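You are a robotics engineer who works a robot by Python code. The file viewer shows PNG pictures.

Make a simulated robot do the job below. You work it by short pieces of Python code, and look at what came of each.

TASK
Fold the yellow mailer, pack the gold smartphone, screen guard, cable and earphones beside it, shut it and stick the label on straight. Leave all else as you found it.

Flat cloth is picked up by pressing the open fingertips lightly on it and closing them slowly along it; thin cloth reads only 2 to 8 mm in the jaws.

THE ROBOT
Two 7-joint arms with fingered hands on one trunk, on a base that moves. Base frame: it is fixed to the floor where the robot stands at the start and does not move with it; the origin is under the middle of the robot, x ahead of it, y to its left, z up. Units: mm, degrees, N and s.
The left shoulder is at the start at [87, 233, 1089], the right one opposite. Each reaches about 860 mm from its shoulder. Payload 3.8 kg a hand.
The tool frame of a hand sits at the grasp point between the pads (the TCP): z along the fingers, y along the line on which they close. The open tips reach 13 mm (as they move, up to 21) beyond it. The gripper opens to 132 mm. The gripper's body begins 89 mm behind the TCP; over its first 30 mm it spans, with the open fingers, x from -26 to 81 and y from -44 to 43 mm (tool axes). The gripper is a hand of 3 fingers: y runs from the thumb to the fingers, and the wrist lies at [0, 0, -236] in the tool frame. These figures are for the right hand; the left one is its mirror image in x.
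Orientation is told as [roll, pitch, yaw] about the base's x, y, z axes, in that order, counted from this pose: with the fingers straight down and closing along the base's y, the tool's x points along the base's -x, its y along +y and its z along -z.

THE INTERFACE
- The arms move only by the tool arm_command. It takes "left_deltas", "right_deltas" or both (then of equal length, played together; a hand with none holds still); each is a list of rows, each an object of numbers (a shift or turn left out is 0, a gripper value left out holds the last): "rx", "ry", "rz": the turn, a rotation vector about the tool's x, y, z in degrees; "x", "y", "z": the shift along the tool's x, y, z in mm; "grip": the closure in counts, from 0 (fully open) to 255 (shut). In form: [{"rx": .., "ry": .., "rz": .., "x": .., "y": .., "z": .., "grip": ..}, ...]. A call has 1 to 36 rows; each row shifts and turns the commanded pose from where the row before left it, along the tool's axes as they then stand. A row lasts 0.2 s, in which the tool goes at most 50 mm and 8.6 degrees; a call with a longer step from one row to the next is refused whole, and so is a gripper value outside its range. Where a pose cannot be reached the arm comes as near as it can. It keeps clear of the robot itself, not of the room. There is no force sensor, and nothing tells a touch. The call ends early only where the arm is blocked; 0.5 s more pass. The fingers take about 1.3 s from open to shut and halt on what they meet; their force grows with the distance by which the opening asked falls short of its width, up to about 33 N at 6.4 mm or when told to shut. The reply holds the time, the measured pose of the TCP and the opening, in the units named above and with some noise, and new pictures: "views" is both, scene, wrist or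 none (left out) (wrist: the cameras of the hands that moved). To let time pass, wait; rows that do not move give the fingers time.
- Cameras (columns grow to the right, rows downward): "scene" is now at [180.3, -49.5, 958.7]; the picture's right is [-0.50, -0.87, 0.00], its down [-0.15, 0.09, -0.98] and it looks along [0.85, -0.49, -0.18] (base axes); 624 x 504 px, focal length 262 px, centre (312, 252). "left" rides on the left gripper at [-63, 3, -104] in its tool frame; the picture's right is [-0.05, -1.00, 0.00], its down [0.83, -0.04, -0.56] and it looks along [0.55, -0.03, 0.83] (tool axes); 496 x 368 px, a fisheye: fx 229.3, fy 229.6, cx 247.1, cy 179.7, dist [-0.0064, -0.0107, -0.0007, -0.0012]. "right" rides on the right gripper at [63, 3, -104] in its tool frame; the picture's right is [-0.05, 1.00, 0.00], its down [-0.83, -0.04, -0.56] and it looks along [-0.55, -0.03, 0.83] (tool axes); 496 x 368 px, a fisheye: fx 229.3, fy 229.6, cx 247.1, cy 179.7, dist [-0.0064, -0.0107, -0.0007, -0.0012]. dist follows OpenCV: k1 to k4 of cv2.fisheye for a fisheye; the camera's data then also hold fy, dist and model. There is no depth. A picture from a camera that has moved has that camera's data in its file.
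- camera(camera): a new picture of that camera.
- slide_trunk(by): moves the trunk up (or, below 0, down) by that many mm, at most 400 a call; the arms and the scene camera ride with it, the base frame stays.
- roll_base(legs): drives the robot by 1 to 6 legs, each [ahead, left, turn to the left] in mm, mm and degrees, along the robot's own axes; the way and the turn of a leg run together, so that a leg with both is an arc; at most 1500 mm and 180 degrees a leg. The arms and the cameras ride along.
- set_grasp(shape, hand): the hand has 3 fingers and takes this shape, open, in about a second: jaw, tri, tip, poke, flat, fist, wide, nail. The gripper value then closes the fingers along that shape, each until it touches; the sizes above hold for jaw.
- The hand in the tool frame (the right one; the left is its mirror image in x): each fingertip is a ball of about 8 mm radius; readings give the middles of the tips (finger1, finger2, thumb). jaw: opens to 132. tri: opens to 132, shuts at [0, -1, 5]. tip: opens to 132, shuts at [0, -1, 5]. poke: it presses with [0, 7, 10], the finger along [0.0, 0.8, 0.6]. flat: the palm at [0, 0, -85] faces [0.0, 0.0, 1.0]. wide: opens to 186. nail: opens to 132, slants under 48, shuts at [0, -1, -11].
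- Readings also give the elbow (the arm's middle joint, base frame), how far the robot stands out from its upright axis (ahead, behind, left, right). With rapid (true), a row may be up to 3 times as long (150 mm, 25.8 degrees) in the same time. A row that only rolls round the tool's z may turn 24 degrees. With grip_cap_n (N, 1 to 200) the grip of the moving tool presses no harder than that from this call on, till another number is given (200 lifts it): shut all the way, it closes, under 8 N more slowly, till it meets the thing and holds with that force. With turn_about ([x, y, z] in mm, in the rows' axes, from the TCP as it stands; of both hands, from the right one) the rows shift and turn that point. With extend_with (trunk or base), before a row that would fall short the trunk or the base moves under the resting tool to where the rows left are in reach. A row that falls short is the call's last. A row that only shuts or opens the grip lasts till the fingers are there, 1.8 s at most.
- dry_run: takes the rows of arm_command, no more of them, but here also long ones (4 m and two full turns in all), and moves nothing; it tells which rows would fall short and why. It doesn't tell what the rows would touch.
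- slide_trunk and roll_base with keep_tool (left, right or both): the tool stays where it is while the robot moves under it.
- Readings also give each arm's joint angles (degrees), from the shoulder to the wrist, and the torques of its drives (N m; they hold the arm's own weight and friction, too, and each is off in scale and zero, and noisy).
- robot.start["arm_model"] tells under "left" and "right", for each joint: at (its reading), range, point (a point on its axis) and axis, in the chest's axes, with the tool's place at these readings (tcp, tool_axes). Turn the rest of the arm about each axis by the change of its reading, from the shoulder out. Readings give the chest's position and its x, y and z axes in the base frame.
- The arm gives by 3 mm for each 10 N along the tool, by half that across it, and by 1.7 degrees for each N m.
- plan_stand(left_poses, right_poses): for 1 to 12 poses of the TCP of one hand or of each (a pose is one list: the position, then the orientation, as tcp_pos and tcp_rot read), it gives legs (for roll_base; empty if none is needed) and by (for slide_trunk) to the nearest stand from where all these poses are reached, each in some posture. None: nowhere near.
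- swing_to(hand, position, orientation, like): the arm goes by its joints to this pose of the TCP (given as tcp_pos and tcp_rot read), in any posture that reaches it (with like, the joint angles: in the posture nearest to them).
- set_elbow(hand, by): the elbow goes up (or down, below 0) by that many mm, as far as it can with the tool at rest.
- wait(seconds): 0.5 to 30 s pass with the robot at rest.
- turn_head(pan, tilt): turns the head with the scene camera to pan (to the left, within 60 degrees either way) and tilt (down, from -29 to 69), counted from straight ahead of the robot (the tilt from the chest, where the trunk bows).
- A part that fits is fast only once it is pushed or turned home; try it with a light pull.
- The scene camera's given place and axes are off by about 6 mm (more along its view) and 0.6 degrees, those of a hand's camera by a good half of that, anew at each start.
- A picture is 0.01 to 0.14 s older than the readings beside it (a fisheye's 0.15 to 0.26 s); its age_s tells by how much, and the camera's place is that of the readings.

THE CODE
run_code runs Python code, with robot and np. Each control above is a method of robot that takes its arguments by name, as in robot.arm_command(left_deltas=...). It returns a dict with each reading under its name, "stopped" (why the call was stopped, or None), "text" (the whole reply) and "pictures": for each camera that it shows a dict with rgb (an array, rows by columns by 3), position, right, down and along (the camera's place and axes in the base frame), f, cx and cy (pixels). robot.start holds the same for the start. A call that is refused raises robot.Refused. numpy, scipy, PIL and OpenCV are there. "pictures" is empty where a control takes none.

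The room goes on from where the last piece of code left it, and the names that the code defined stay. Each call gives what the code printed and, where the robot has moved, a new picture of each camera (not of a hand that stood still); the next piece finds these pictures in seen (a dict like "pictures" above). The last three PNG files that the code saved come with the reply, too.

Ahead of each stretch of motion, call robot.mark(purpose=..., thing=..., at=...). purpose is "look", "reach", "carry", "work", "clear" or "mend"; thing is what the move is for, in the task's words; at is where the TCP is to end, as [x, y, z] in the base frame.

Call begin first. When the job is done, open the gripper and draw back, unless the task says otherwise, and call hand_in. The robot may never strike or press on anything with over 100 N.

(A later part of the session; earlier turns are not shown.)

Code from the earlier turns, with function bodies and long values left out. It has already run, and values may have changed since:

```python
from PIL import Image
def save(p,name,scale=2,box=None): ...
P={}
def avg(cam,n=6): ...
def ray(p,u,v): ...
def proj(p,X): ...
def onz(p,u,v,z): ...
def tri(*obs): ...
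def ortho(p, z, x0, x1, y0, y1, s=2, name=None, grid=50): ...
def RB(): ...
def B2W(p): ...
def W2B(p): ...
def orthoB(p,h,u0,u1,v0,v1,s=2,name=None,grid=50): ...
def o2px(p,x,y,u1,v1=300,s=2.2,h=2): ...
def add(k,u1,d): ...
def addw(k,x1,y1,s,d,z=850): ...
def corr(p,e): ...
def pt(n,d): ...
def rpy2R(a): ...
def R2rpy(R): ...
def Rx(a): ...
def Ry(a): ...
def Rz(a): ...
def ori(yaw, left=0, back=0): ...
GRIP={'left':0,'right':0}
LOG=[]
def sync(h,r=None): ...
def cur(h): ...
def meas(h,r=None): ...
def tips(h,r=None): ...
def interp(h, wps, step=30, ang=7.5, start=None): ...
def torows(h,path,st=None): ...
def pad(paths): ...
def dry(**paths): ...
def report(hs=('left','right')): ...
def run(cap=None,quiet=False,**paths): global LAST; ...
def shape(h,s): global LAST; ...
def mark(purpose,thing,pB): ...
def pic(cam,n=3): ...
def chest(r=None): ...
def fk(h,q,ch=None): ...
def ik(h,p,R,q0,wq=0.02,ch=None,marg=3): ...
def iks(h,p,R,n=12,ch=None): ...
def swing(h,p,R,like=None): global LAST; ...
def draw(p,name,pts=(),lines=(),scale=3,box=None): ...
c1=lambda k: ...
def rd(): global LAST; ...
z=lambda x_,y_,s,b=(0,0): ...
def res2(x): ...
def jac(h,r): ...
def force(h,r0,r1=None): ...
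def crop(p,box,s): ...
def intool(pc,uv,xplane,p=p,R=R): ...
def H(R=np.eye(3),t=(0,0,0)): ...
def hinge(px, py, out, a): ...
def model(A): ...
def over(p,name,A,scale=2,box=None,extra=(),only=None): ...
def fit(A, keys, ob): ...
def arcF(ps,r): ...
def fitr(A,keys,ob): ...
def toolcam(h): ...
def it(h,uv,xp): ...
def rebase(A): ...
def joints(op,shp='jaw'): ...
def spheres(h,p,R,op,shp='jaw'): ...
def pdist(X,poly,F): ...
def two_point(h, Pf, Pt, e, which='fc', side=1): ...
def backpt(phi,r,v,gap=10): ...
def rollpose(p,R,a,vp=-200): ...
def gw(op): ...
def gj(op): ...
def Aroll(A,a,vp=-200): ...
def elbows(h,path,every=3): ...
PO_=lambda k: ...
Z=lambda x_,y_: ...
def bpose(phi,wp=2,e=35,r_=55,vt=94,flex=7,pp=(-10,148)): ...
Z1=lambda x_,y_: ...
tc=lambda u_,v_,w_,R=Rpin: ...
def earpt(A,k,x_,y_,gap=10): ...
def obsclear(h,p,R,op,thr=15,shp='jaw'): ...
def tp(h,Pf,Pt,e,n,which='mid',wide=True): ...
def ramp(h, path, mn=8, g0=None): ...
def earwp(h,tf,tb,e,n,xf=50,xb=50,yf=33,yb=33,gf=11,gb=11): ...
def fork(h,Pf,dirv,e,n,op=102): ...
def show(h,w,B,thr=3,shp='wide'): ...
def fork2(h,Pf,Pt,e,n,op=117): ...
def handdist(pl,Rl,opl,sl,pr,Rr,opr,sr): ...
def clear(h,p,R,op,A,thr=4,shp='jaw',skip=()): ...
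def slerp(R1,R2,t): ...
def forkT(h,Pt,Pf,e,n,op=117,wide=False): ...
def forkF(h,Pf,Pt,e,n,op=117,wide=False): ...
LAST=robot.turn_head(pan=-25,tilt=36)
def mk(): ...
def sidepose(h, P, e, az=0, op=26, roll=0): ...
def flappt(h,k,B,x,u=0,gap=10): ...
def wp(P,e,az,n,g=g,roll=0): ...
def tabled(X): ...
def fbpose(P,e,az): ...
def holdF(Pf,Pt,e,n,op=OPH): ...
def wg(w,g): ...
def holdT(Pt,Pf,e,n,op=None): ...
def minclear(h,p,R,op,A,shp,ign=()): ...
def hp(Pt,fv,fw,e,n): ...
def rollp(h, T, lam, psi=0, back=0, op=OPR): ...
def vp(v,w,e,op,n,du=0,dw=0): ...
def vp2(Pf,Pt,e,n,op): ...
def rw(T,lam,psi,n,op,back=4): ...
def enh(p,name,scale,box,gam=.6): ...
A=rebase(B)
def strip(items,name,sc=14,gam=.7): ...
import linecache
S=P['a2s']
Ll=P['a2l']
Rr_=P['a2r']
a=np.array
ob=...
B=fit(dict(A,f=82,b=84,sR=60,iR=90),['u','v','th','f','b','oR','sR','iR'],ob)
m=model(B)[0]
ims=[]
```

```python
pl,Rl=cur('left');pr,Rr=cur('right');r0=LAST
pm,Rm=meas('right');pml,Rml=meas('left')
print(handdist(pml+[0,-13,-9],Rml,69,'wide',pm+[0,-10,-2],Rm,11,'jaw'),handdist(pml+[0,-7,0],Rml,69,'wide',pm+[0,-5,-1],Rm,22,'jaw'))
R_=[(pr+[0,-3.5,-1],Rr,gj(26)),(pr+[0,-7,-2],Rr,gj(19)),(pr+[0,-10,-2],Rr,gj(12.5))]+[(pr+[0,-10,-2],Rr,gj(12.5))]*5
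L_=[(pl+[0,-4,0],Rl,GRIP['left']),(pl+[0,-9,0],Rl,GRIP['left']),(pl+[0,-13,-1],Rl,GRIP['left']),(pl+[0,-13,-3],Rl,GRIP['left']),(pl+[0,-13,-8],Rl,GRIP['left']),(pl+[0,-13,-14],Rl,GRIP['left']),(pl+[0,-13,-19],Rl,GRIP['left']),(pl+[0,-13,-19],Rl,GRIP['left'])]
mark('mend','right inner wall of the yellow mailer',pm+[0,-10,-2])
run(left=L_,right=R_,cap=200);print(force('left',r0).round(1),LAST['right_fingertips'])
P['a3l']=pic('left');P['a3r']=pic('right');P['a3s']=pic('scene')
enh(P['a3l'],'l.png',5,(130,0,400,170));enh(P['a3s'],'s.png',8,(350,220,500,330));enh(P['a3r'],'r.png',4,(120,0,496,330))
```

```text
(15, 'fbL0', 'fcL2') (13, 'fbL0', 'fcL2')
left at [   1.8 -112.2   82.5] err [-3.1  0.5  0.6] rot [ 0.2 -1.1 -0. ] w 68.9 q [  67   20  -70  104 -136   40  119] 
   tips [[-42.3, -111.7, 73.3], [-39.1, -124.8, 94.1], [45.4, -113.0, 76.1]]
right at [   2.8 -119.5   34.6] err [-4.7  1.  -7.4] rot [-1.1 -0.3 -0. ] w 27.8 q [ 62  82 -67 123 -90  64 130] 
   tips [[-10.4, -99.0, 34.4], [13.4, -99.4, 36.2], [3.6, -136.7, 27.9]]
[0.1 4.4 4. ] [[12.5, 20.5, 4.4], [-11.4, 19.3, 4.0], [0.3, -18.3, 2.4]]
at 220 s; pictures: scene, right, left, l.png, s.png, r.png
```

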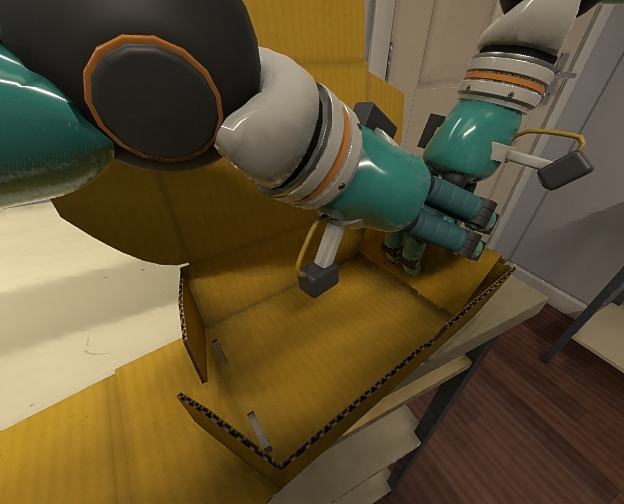

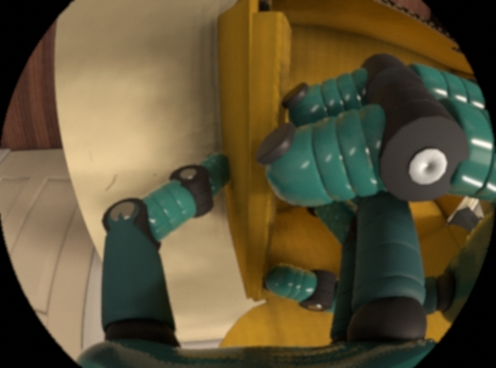

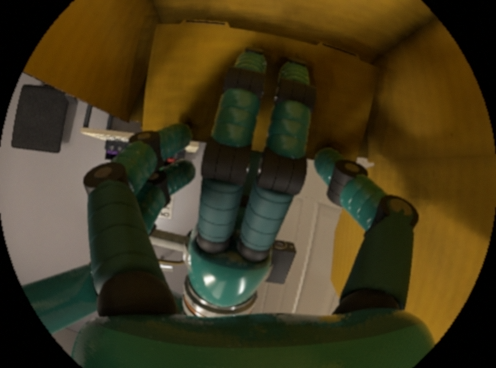

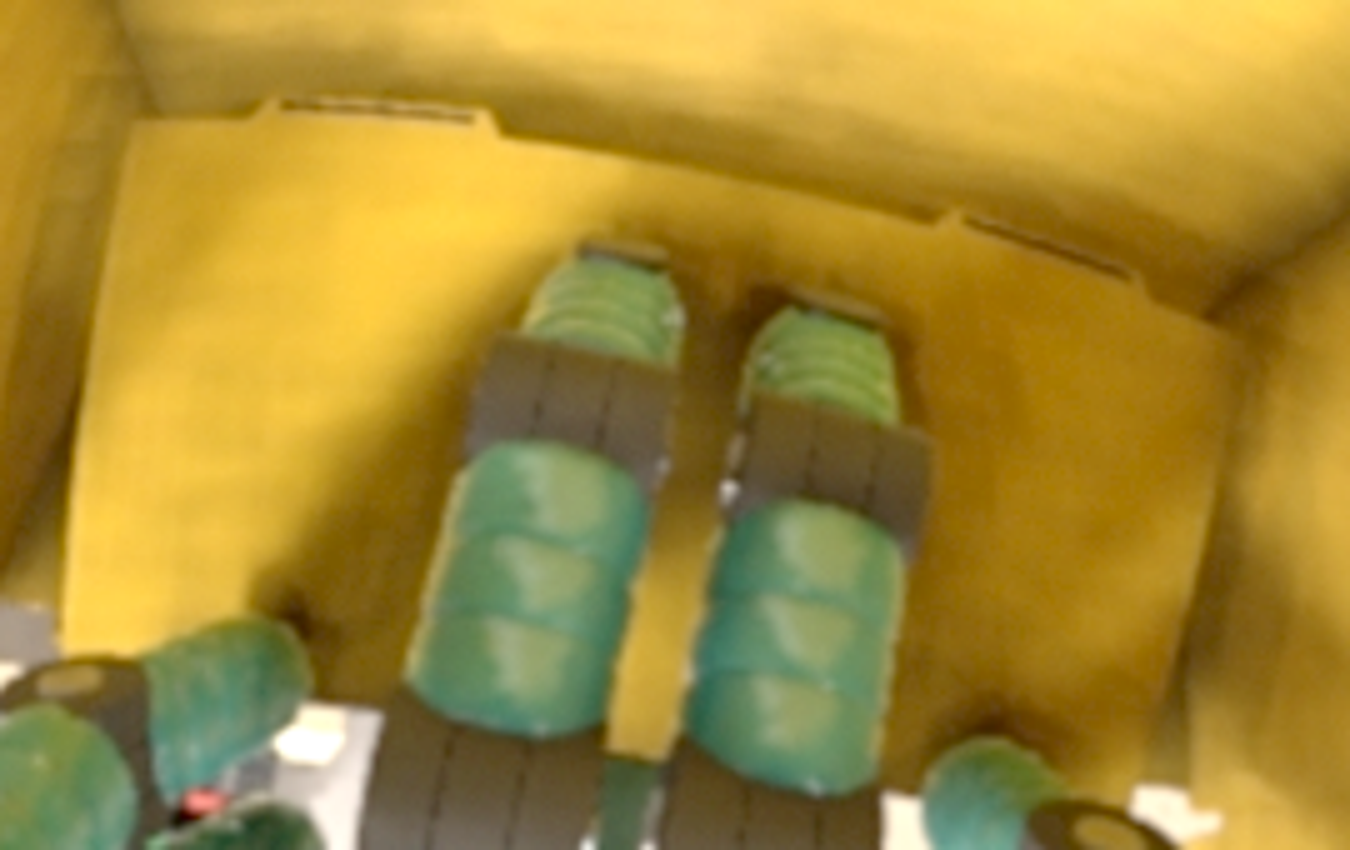

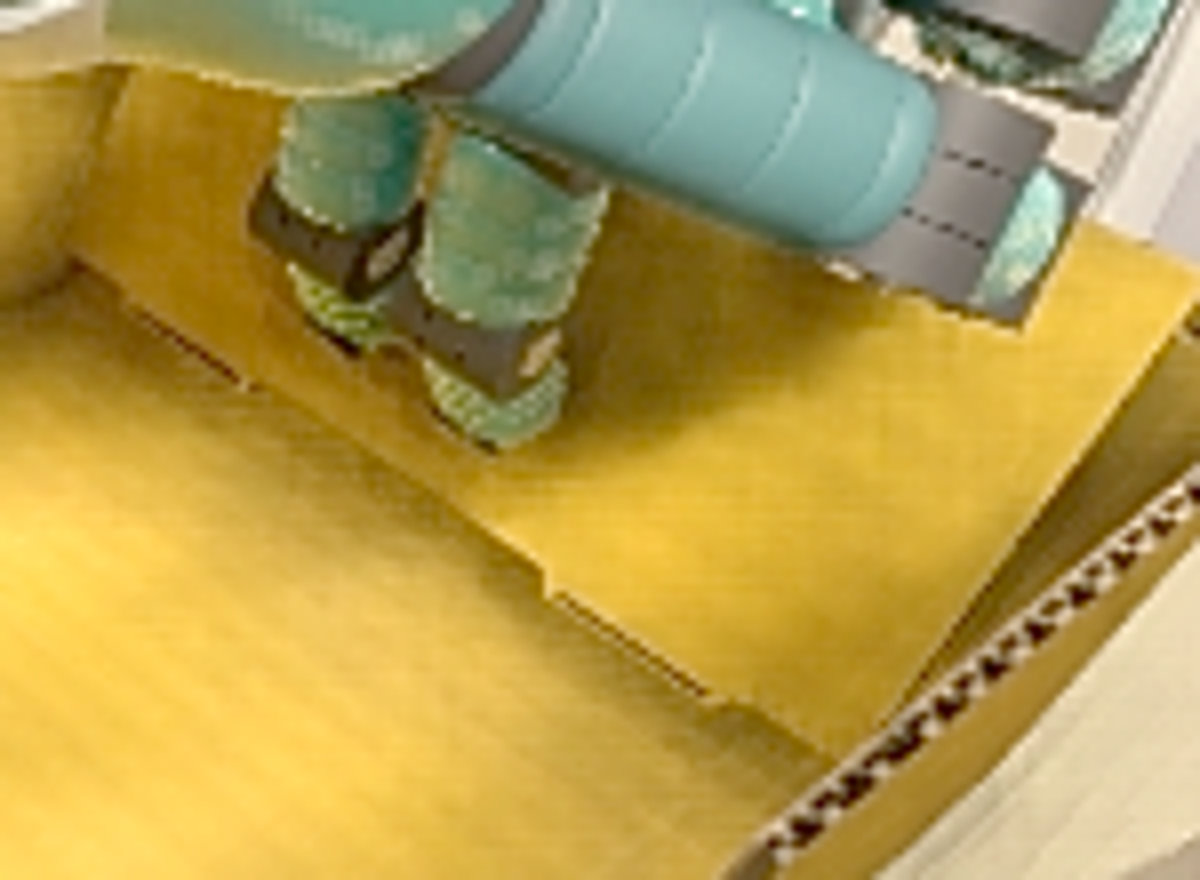

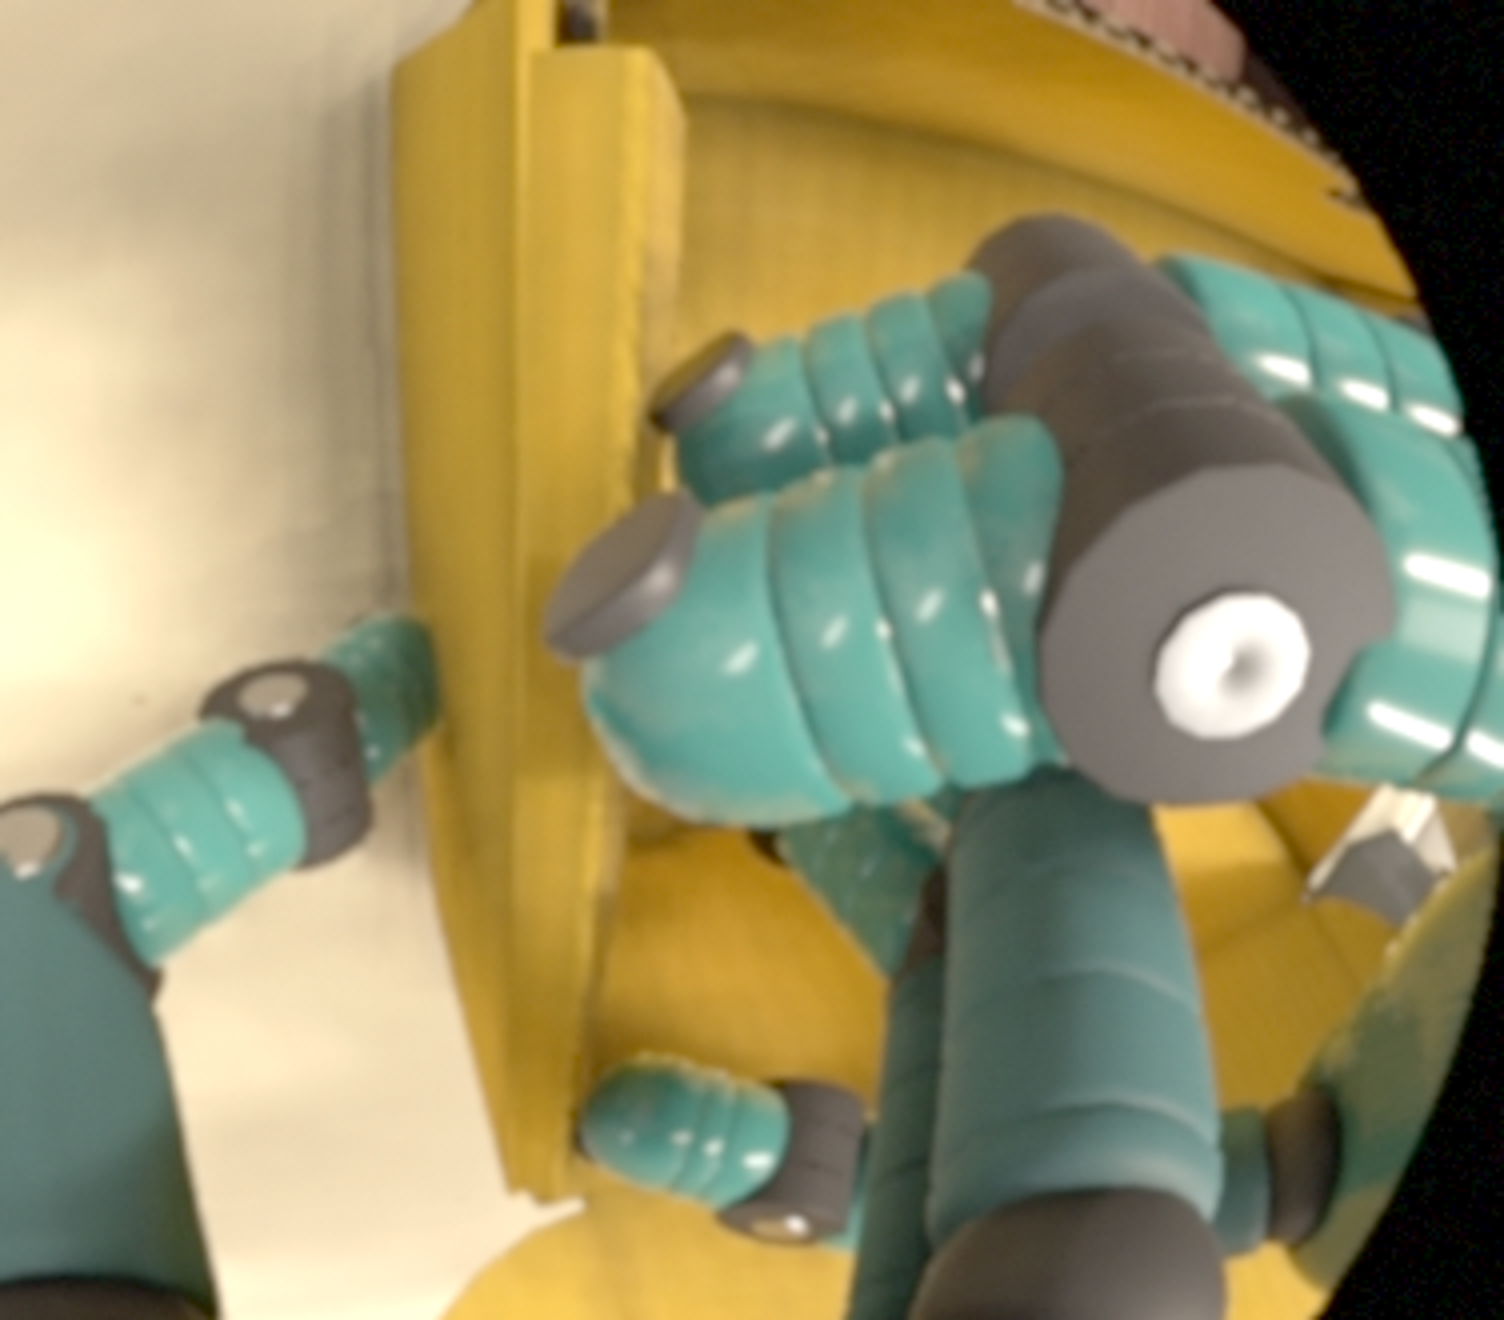

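```python
pl,Rl=cur('left');pr,Rr=cur('right');r0=LAST
pm,Rm=meas('right');pml,Rml=meas('left')
print(handdist(pml+[0,-11.5,10],Rml,69,'wide',pm,Rm,22,'jaw'),handdist(pml+[0,-11.5,18],Rml,69,'wide',pm,Rm,22,'jaw'))
g=GRIP['left']
L_=[(pl+d,Rl,g) for d in map(np.array,[(0,1,9),(0,-3,18),(0,-10.5,19),(0,-10.5,13),(0,-10.5,6),(0,-10.5,1),(0,-10.5,1)])]
mark('mend','top of the right side wall',pml+[0,-11.5,9])
run(left=L_);report(['right']);print(force('left',r0).round(1),LAST['right_fingertips'])
P['a4l']=pic('left');P['a4r']=pic('right');P['a4s']=pic('scene')
enh(P['a4l'],'l.png',5,(130,0,400,170));enh(P['a4r'],'r.png',3,(120,0,496,330))
```

```text
(14, 'fbL1', 'cam') (10, 'fbL1', 'cam')
left at [   0.6 -123.8   90.7] err [-4.3 -0.6  7.8] rot [-0.6 -1.  -0.4] w 68.8 q [  68   18  -70  102 -135   39  118] 
   tips [[-43.5, -123.2, 81.6], [-40.3, -136.0, 102.6], [44.2, -125.0, 84.2]]
right at [   4.2 -119.3   35. ] err [-3.3  1.2 -7. ] rot [-1.1 -0.3 -0. ] w 27.4 q [ 61  81 -67 123 -90  64 130] 
   tips [[-9.0, -98.8, 34.8], [14.9, -99.2, 36.6], [5.0, -136.5, 28.3]]
[ 0.4 -3.7 11.1] [[12.5, 20.5, 4.4], [-11.4, 19.3, 4.0], [0.3, -18.3, 2.4]]
at 221 s; pictures: scene, left, l.png, r.png
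```

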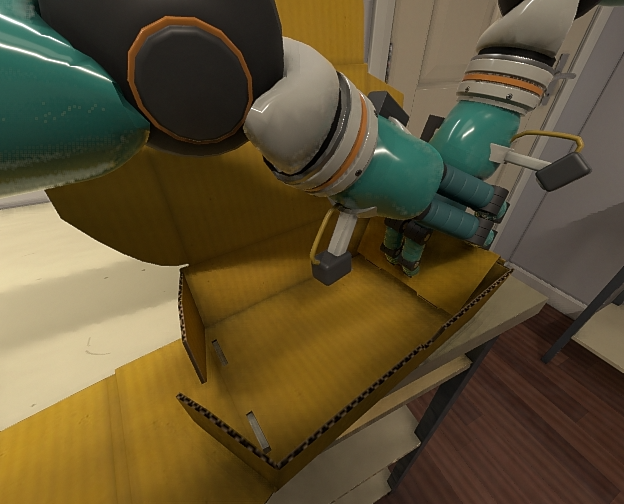

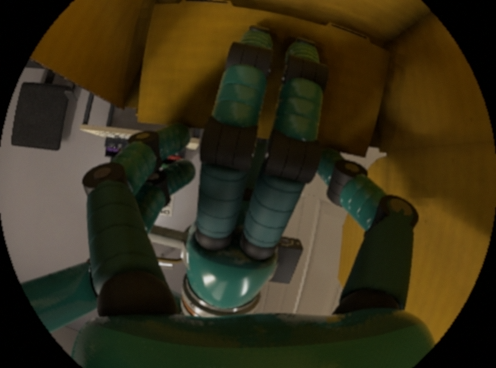

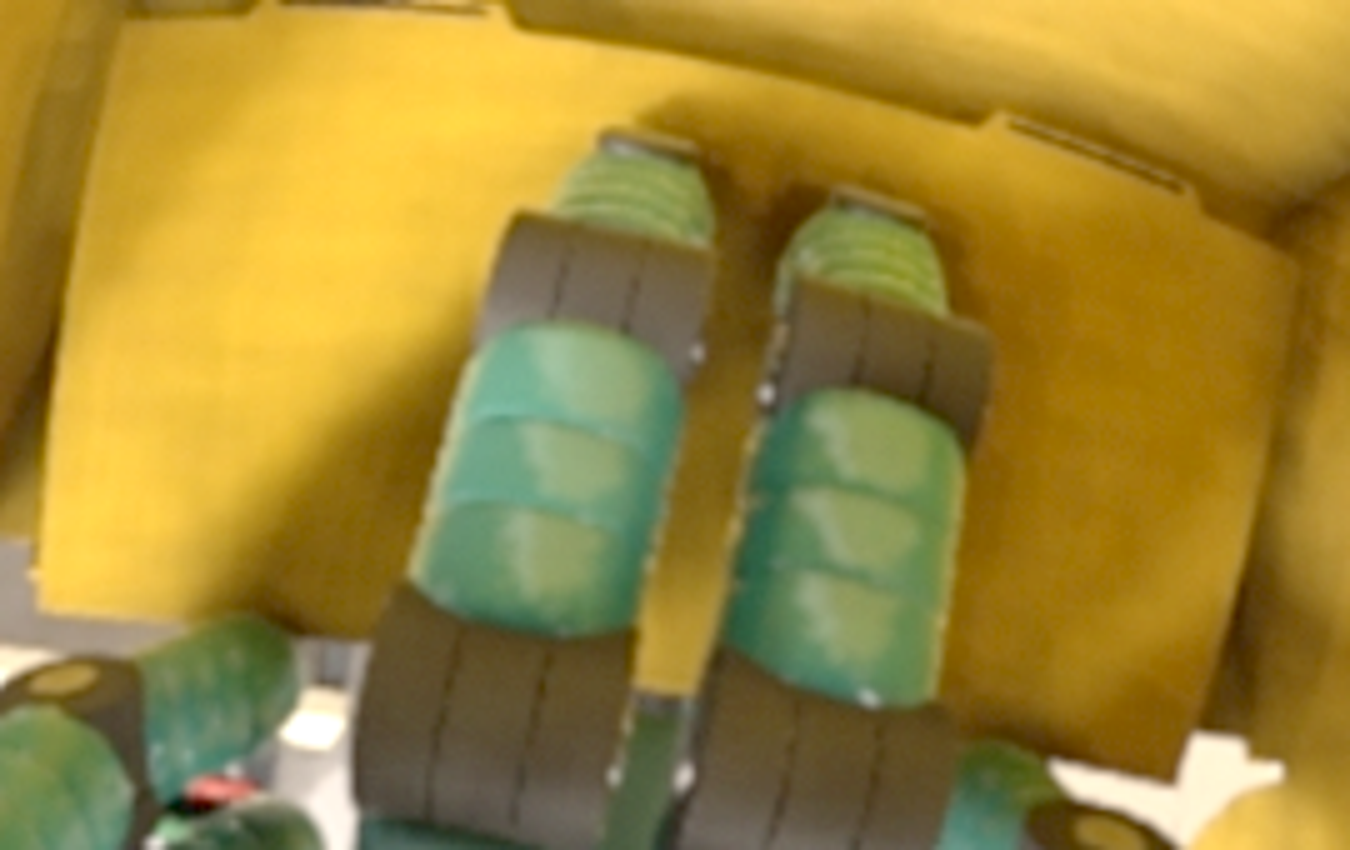

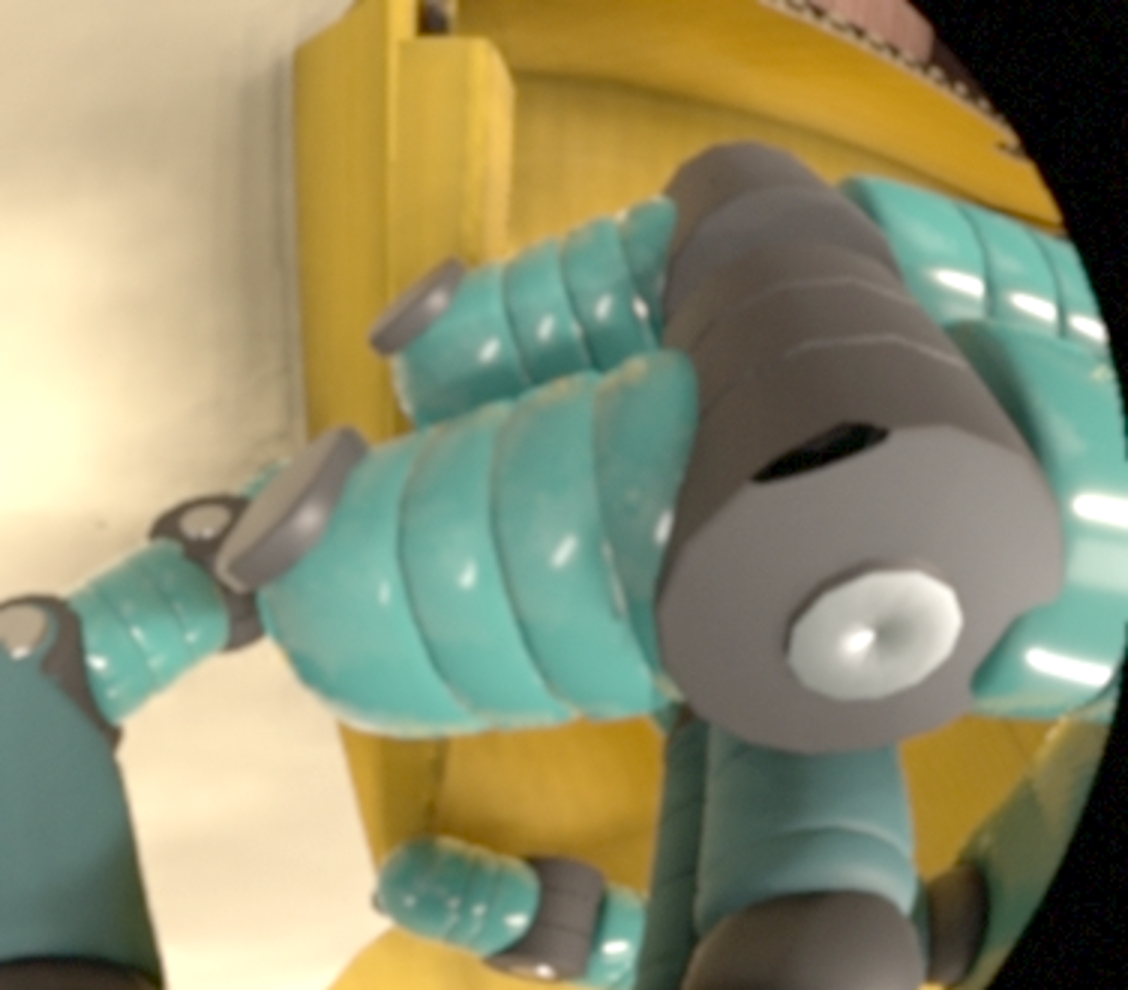

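```python
pl,Rl=cur('left');pr,Rr=cur('right');r0=LAST
pm,Rm=meas('right')
R_=[(pr+[0,-1.5,0],Rr,255),(pr+[0,-3,0],Rr,255),(pr+[0,-4.5,0],Rr,255),(pr+[0,-5,0],Rr,255)]+[(pr+[0,-5,0],Rr,255)]*3
L_=[(pl+[0,1,-3],Rl,g)]+[(pl+[0,2,-4],Rl,g)]*6
mark('work','tabs of the right inner wall',pm+[0,-5,0])
run(left=L_,right=R_,cap=24);print(force('left',r0).round(1),LAST['right_fingertips'])
P['a5l']=pic('left');P['a5r']=pic('right');P['a5s']=pic('scene')
enh(P['a5l'],'l.png',5,(130,0,400,170));enh(P['a5s'],'s.png',8,(360,220,510,330))
```

```text
left at [   1.3 -123.8   90.6] err [-3.6 -2.6 11.7] rot [-1.1 -1.  -0.4] w 69.0 q [  69   18  -71  103 -135   38  119] 
   tips [[-42.8, -123.2, 81.5], [-39.6, -135.9, 102.6], [44.9, -125.1, 84.1]]
right at [   4.  -119.4   35.3] err [-3.5  6.1 -6.7] rot [-0.8 -0.3 -0. ] w 26.0 q [ 61  82 -67 123 -89  63 129] 
   tips [[-8.8, -97.8, 34.9], [15.4, -97.5, 36.2], [4.7, -135.3, 28.2]]
[ 1.5 -4.3  4.9] [[12.0, 21.4, 4.9], [-12.2, 20.8, 5.2], [0.4, -17.2, 3.0]]
at 223 s; pictures: scene, l.png, s.png
```

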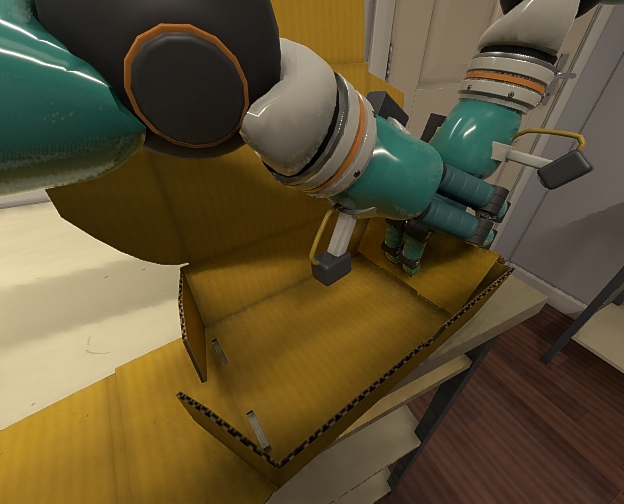

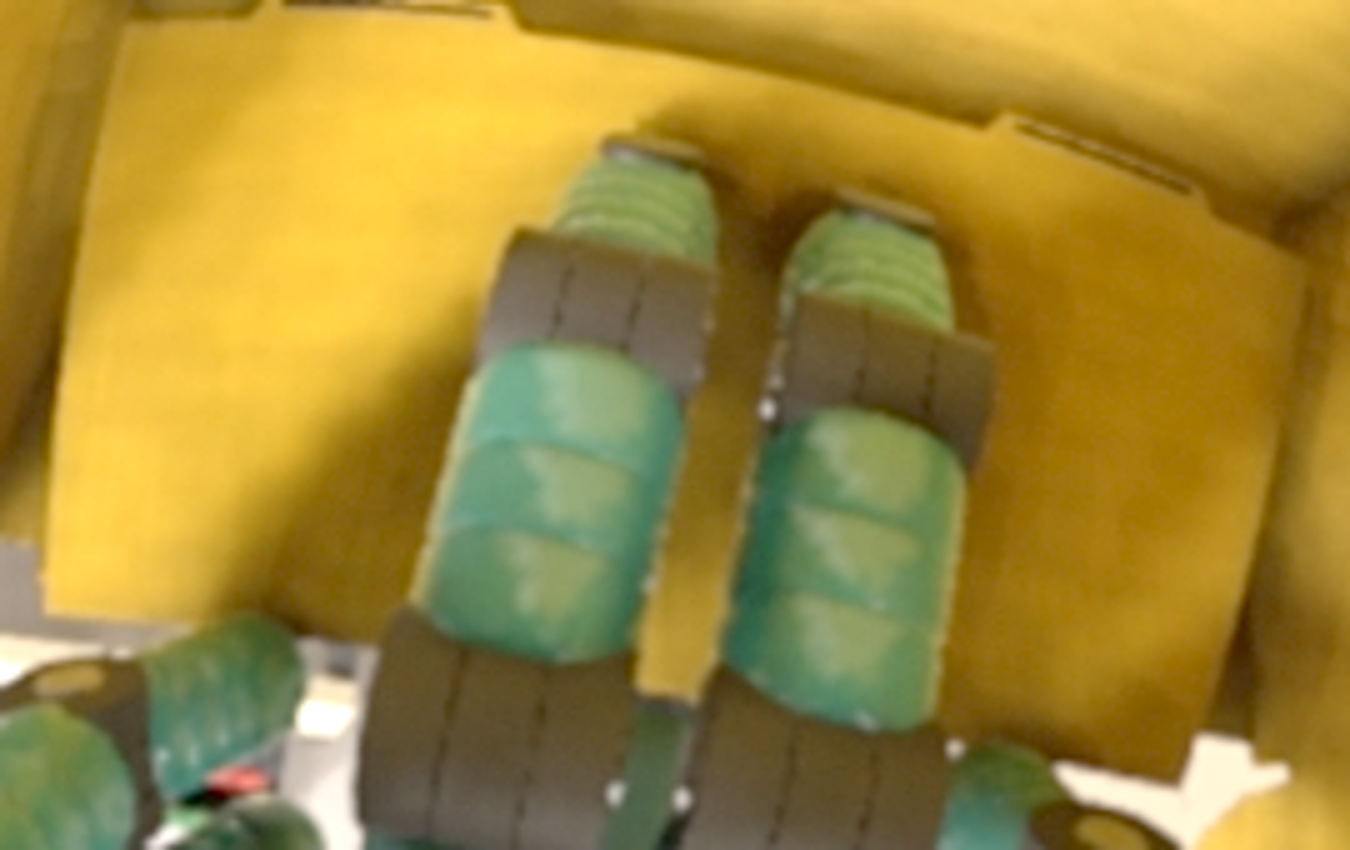

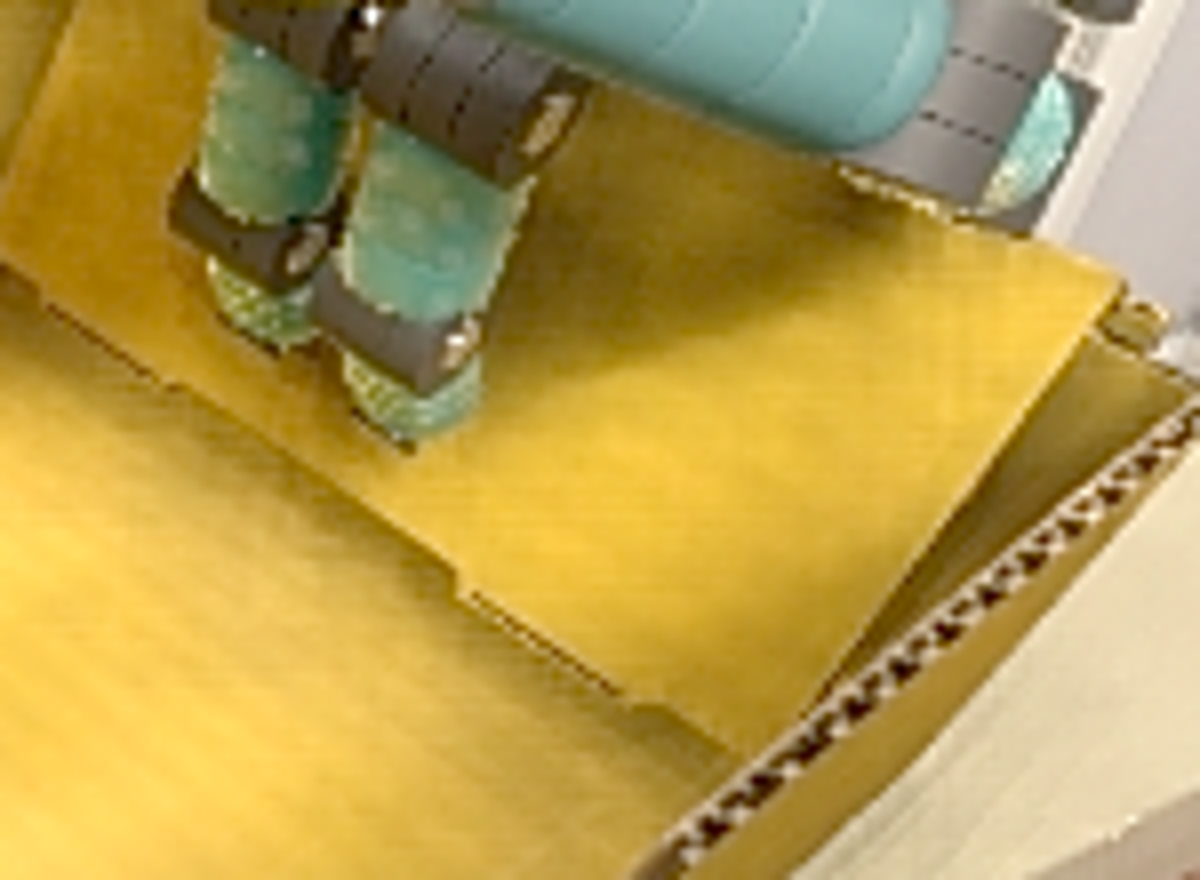

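```python
S=pic('scene',6);P['a5s']=S
strip([(S,(478,240,528,282)),(P['a2s'],(474,240,524,282))],'s.png',16)
Rr_=pic('right',4)
strip([(Rr_,(230,0,310,40)),(P['a2r'],(225,0,305,40)),(P['a1r'],(280,0,360,40))],'r.png',12)
strip([(P['a5l'],(110,70,190,135)),(P['a5l'],(340,110,410,170))],'l.png',10)
```

```text
at 223 s; pictures: s.png, r.png, l.png
```

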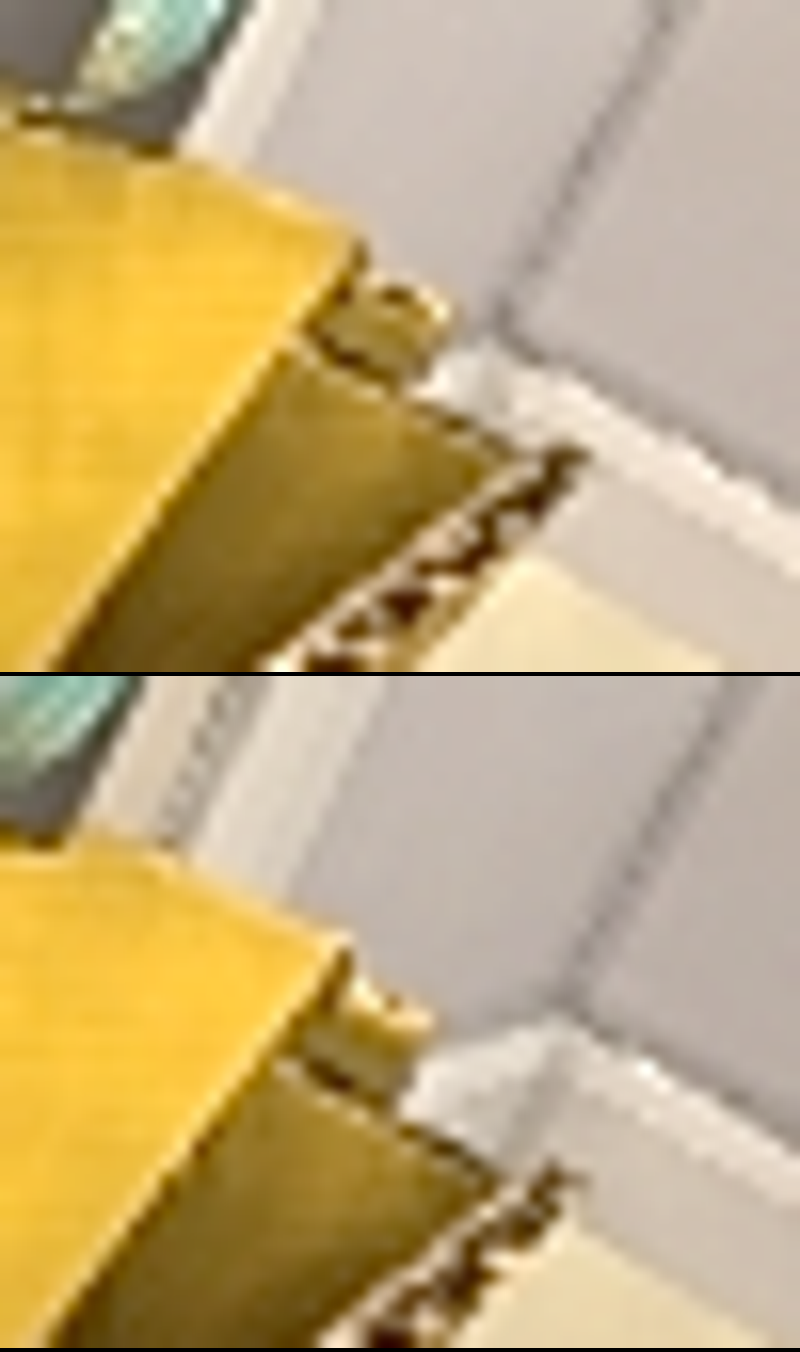

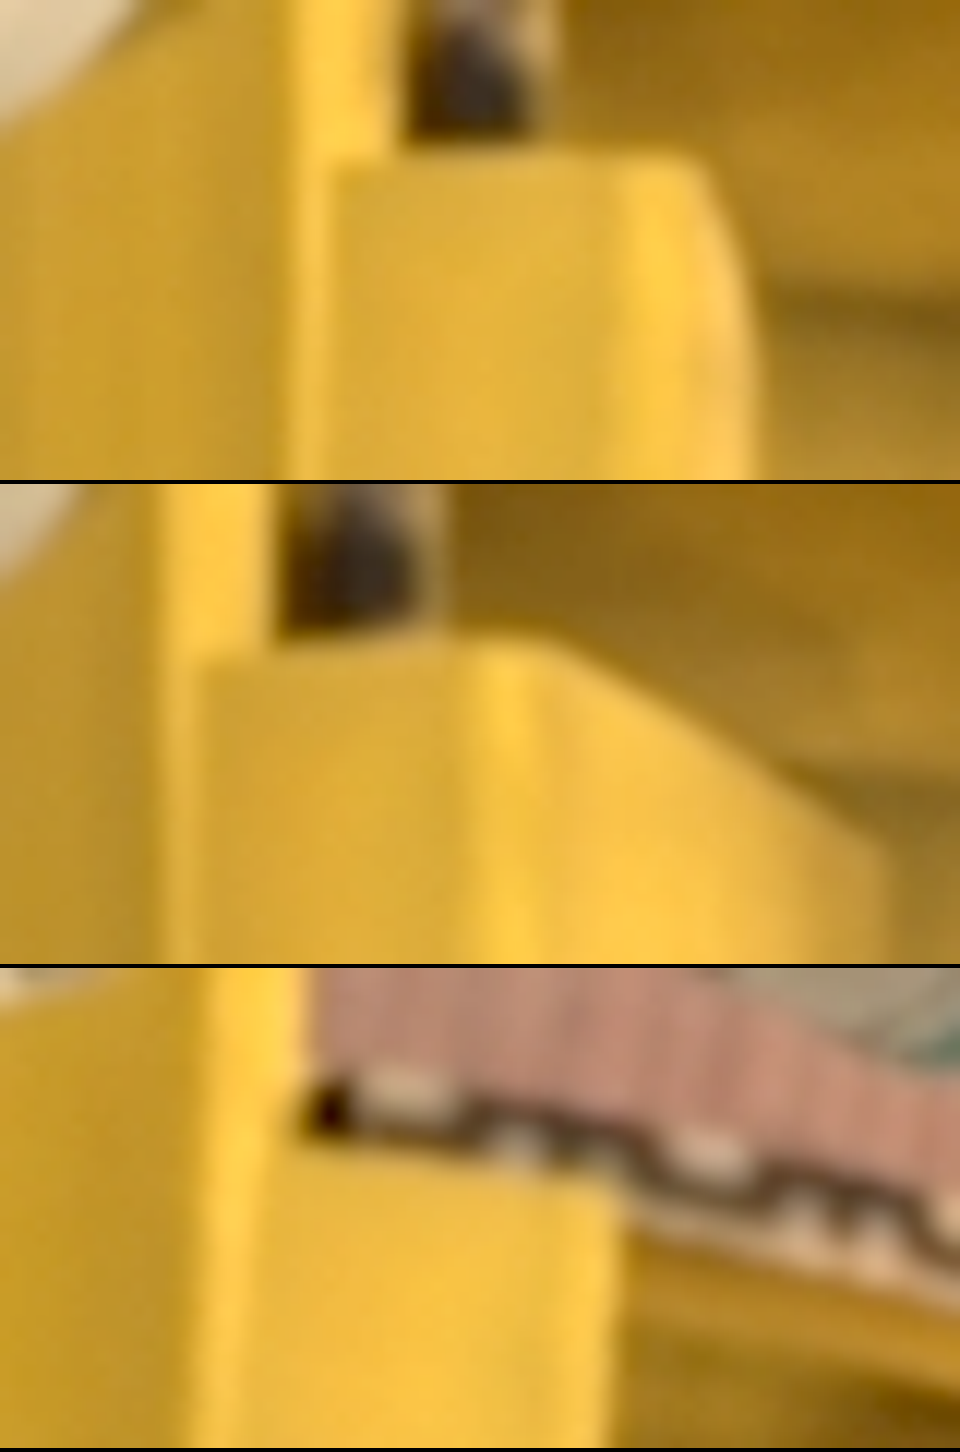

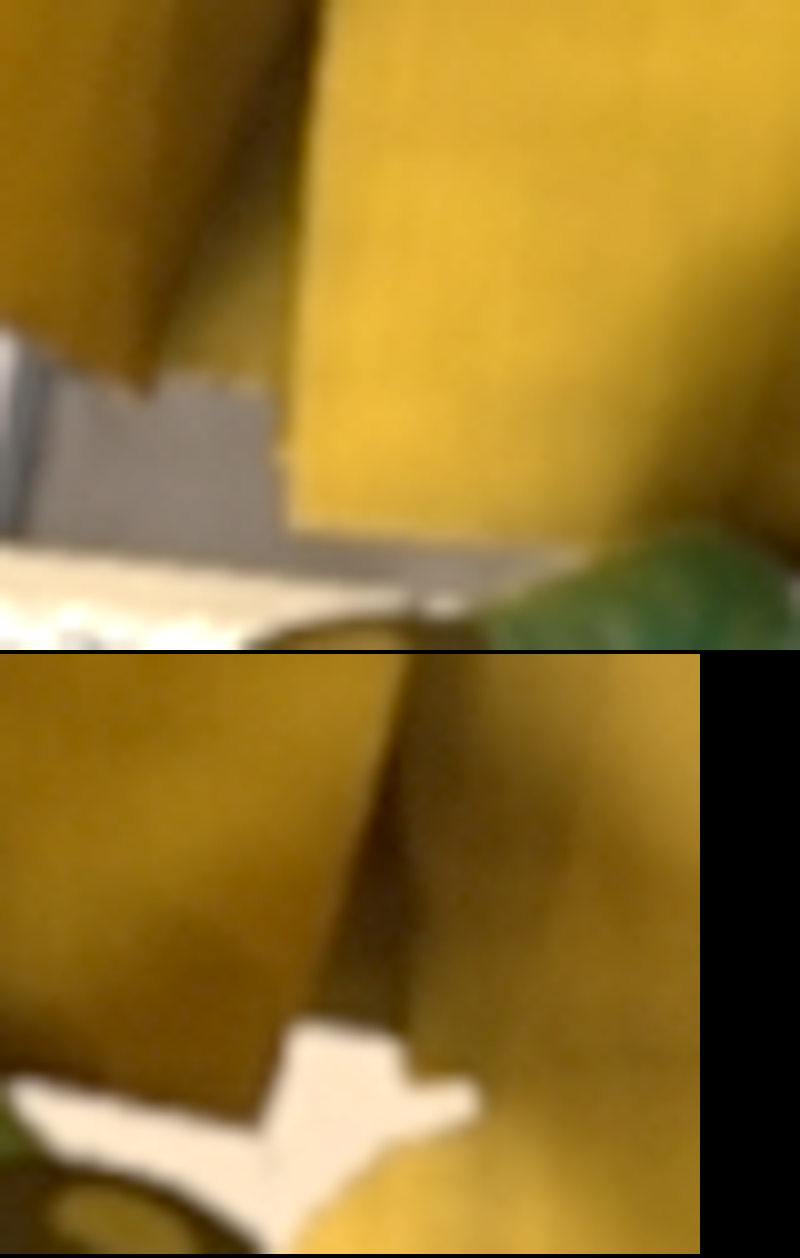

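```python
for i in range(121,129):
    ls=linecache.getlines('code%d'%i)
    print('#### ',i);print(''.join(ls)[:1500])
for i,r in enumerate(LOG[-26:]):
    print(len(LOG)-26+i,r['t'],meas('left',r)[0].round(1),r['left_width'],tips('left',r).round().tolist(),'R',meas('right',r)[0].round(1),r['right_width'])
```

```text
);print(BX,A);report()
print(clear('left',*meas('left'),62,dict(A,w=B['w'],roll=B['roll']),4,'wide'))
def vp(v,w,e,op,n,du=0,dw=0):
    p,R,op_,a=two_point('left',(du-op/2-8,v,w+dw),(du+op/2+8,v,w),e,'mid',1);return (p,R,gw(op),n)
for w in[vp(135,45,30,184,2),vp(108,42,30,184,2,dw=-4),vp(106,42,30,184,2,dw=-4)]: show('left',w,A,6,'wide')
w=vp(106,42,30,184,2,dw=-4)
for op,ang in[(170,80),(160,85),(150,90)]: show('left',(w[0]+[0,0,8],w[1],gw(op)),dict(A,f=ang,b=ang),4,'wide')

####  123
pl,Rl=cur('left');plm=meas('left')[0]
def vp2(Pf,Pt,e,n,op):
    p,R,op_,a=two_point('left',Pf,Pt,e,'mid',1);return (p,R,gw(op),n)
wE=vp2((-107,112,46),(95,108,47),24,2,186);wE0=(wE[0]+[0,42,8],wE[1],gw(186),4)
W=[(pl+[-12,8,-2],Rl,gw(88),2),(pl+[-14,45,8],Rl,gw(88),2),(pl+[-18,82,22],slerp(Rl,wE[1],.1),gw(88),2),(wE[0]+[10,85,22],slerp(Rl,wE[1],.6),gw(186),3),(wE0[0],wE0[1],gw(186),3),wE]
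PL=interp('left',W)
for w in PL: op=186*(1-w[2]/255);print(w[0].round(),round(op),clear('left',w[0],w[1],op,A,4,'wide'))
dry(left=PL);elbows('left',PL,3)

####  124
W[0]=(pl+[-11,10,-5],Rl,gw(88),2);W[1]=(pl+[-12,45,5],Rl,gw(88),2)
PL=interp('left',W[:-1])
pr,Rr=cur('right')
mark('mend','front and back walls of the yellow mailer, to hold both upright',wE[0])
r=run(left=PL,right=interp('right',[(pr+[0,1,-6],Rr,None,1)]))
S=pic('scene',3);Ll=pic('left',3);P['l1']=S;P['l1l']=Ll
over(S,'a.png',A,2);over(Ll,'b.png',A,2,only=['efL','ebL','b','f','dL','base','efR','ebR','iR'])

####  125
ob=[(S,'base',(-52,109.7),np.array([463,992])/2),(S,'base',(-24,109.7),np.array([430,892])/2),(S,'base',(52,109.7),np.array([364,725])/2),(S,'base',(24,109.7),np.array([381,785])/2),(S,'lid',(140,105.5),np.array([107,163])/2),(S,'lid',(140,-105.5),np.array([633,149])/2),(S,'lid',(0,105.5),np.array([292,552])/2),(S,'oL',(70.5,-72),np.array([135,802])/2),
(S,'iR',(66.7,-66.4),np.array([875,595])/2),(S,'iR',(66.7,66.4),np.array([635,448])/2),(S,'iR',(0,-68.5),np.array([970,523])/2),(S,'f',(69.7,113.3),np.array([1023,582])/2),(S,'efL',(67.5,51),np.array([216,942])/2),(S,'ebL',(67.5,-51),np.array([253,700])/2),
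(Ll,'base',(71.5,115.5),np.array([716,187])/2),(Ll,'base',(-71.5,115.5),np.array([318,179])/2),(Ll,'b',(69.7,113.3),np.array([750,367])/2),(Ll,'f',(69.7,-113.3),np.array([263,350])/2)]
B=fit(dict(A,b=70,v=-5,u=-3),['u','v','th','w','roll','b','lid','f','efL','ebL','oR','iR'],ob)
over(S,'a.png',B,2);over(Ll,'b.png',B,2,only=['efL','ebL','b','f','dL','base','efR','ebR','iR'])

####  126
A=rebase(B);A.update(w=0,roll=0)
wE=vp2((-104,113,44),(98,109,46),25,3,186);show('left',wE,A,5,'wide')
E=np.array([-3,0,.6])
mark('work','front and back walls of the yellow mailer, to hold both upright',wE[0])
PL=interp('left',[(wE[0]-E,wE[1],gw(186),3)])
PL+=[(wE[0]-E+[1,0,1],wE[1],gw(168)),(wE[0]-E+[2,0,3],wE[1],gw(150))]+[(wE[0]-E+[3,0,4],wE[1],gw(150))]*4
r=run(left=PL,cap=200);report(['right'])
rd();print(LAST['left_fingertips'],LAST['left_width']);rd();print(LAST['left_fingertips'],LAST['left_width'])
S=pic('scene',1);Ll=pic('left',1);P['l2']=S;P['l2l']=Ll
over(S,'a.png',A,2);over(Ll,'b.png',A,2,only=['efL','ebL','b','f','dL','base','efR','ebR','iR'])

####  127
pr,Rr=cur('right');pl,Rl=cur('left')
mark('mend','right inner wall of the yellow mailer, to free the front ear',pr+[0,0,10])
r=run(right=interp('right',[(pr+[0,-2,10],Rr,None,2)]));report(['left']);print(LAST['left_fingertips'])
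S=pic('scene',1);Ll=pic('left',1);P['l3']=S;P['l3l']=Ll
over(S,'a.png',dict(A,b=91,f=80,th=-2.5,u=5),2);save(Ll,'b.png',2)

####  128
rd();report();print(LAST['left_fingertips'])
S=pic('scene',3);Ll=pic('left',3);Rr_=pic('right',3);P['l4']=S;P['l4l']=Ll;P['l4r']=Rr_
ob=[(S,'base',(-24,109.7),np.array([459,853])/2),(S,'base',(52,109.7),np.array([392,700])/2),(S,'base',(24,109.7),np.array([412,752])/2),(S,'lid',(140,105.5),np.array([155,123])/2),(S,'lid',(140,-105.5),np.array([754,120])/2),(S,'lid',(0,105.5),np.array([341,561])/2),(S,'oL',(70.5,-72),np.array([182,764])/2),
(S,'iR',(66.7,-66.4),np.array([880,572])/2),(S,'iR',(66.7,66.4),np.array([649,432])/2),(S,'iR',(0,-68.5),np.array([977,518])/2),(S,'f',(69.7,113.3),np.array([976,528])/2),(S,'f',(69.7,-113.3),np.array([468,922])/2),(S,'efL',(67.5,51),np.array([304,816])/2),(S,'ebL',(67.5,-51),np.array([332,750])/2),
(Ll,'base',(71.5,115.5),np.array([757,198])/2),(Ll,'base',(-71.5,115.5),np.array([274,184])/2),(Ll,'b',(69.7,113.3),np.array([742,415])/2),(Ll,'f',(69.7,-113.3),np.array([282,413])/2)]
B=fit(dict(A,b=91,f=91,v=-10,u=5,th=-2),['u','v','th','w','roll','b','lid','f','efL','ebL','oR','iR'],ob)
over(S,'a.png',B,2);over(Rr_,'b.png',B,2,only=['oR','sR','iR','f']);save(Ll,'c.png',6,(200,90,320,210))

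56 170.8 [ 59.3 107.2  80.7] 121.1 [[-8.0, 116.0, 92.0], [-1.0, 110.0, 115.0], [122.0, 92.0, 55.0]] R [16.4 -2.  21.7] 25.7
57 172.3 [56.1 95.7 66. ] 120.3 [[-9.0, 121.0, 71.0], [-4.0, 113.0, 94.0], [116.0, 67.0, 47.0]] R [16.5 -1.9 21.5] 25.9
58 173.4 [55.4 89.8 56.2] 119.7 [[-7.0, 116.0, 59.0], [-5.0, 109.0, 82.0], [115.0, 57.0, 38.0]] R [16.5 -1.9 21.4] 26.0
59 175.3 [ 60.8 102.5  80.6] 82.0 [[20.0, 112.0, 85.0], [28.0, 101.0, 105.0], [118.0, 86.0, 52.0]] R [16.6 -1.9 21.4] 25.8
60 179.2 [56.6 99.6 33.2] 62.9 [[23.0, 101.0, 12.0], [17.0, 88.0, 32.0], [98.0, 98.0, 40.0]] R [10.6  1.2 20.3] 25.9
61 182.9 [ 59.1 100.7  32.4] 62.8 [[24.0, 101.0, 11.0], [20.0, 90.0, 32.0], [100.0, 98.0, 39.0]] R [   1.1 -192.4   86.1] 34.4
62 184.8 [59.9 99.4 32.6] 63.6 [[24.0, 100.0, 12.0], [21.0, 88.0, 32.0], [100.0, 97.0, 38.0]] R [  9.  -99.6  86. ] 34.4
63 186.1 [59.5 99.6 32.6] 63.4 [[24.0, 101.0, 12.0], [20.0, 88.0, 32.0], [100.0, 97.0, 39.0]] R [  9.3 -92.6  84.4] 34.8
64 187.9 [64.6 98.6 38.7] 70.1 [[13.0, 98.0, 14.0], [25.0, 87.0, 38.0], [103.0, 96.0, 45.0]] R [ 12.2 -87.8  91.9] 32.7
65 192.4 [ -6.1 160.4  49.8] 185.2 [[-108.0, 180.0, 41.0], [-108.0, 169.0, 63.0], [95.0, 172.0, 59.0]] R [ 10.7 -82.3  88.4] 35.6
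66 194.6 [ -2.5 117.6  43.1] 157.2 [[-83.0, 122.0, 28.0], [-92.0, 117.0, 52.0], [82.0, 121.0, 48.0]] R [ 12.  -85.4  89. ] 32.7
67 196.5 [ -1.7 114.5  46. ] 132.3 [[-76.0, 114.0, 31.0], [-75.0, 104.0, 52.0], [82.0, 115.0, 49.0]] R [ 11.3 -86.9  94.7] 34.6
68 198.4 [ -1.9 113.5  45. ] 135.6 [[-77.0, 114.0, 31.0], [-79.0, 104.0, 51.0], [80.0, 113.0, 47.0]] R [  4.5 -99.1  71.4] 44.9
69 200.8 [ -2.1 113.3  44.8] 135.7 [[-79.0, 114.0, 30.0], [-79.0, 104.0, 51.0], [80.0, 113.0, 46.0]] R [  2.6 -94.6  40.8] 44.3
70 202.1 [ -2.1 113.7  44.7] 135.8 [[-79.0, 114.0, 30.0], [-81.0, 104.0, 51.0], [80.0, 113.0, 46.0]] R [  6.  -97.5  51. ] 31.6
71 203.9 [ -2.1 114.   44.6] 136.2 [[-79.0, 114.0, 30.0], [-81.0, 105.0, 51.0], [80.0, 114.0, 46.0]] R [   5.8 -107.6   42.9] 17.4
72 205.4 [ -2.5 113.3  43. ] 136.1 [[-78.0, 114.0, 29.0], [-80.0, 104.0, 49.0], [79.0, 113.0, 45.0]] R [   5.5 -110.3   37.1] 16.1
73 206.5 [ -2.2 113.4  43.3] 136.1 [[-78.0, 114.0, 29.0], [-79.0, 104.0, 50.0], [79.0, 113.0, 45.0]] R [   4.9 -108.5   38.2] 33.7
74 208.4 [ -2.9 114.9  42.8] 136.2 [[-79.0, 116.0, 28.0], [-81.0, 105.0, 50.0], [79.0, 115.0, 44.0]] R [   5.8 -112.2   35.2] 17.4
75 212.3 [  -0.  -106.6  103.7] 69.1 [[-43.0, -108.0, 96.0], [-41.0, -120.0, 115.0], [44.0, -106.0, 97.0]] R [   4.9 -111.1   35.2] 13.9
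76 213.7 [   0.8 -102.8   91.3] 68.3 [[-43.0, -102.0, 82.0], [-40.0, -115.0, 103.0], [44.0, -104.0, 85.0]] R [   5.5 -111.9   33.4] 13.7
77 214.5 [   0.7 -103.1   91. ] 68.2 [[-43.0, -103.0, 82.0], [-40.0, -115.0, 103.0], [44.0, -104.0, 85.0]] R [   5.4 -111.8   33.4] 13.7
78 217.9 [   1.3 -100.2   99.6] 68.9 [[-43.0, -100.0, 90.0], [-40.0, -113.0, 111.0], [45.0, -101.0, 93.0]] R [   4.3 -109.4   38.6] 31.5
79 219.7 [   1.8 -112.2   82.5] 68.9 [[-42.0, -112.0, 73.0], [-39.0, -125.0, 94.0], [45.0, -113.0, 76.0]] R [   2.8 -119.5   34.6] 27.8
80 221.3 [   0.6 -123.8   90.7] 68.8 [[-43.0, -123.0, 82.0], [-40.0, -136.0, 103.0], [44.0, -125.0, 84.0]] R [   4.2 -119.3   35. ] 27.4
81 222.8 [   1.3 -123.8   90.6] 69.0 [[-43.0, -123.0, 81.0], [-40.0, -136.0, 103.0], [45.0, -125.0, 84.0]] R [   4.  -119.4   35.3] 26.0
at 223 s; pictures: none, as the robot has not moved
```

```python
S=P['a5s']
save(S,'s.png',2)
```

```text
at 223 s; pictures: s.png
```

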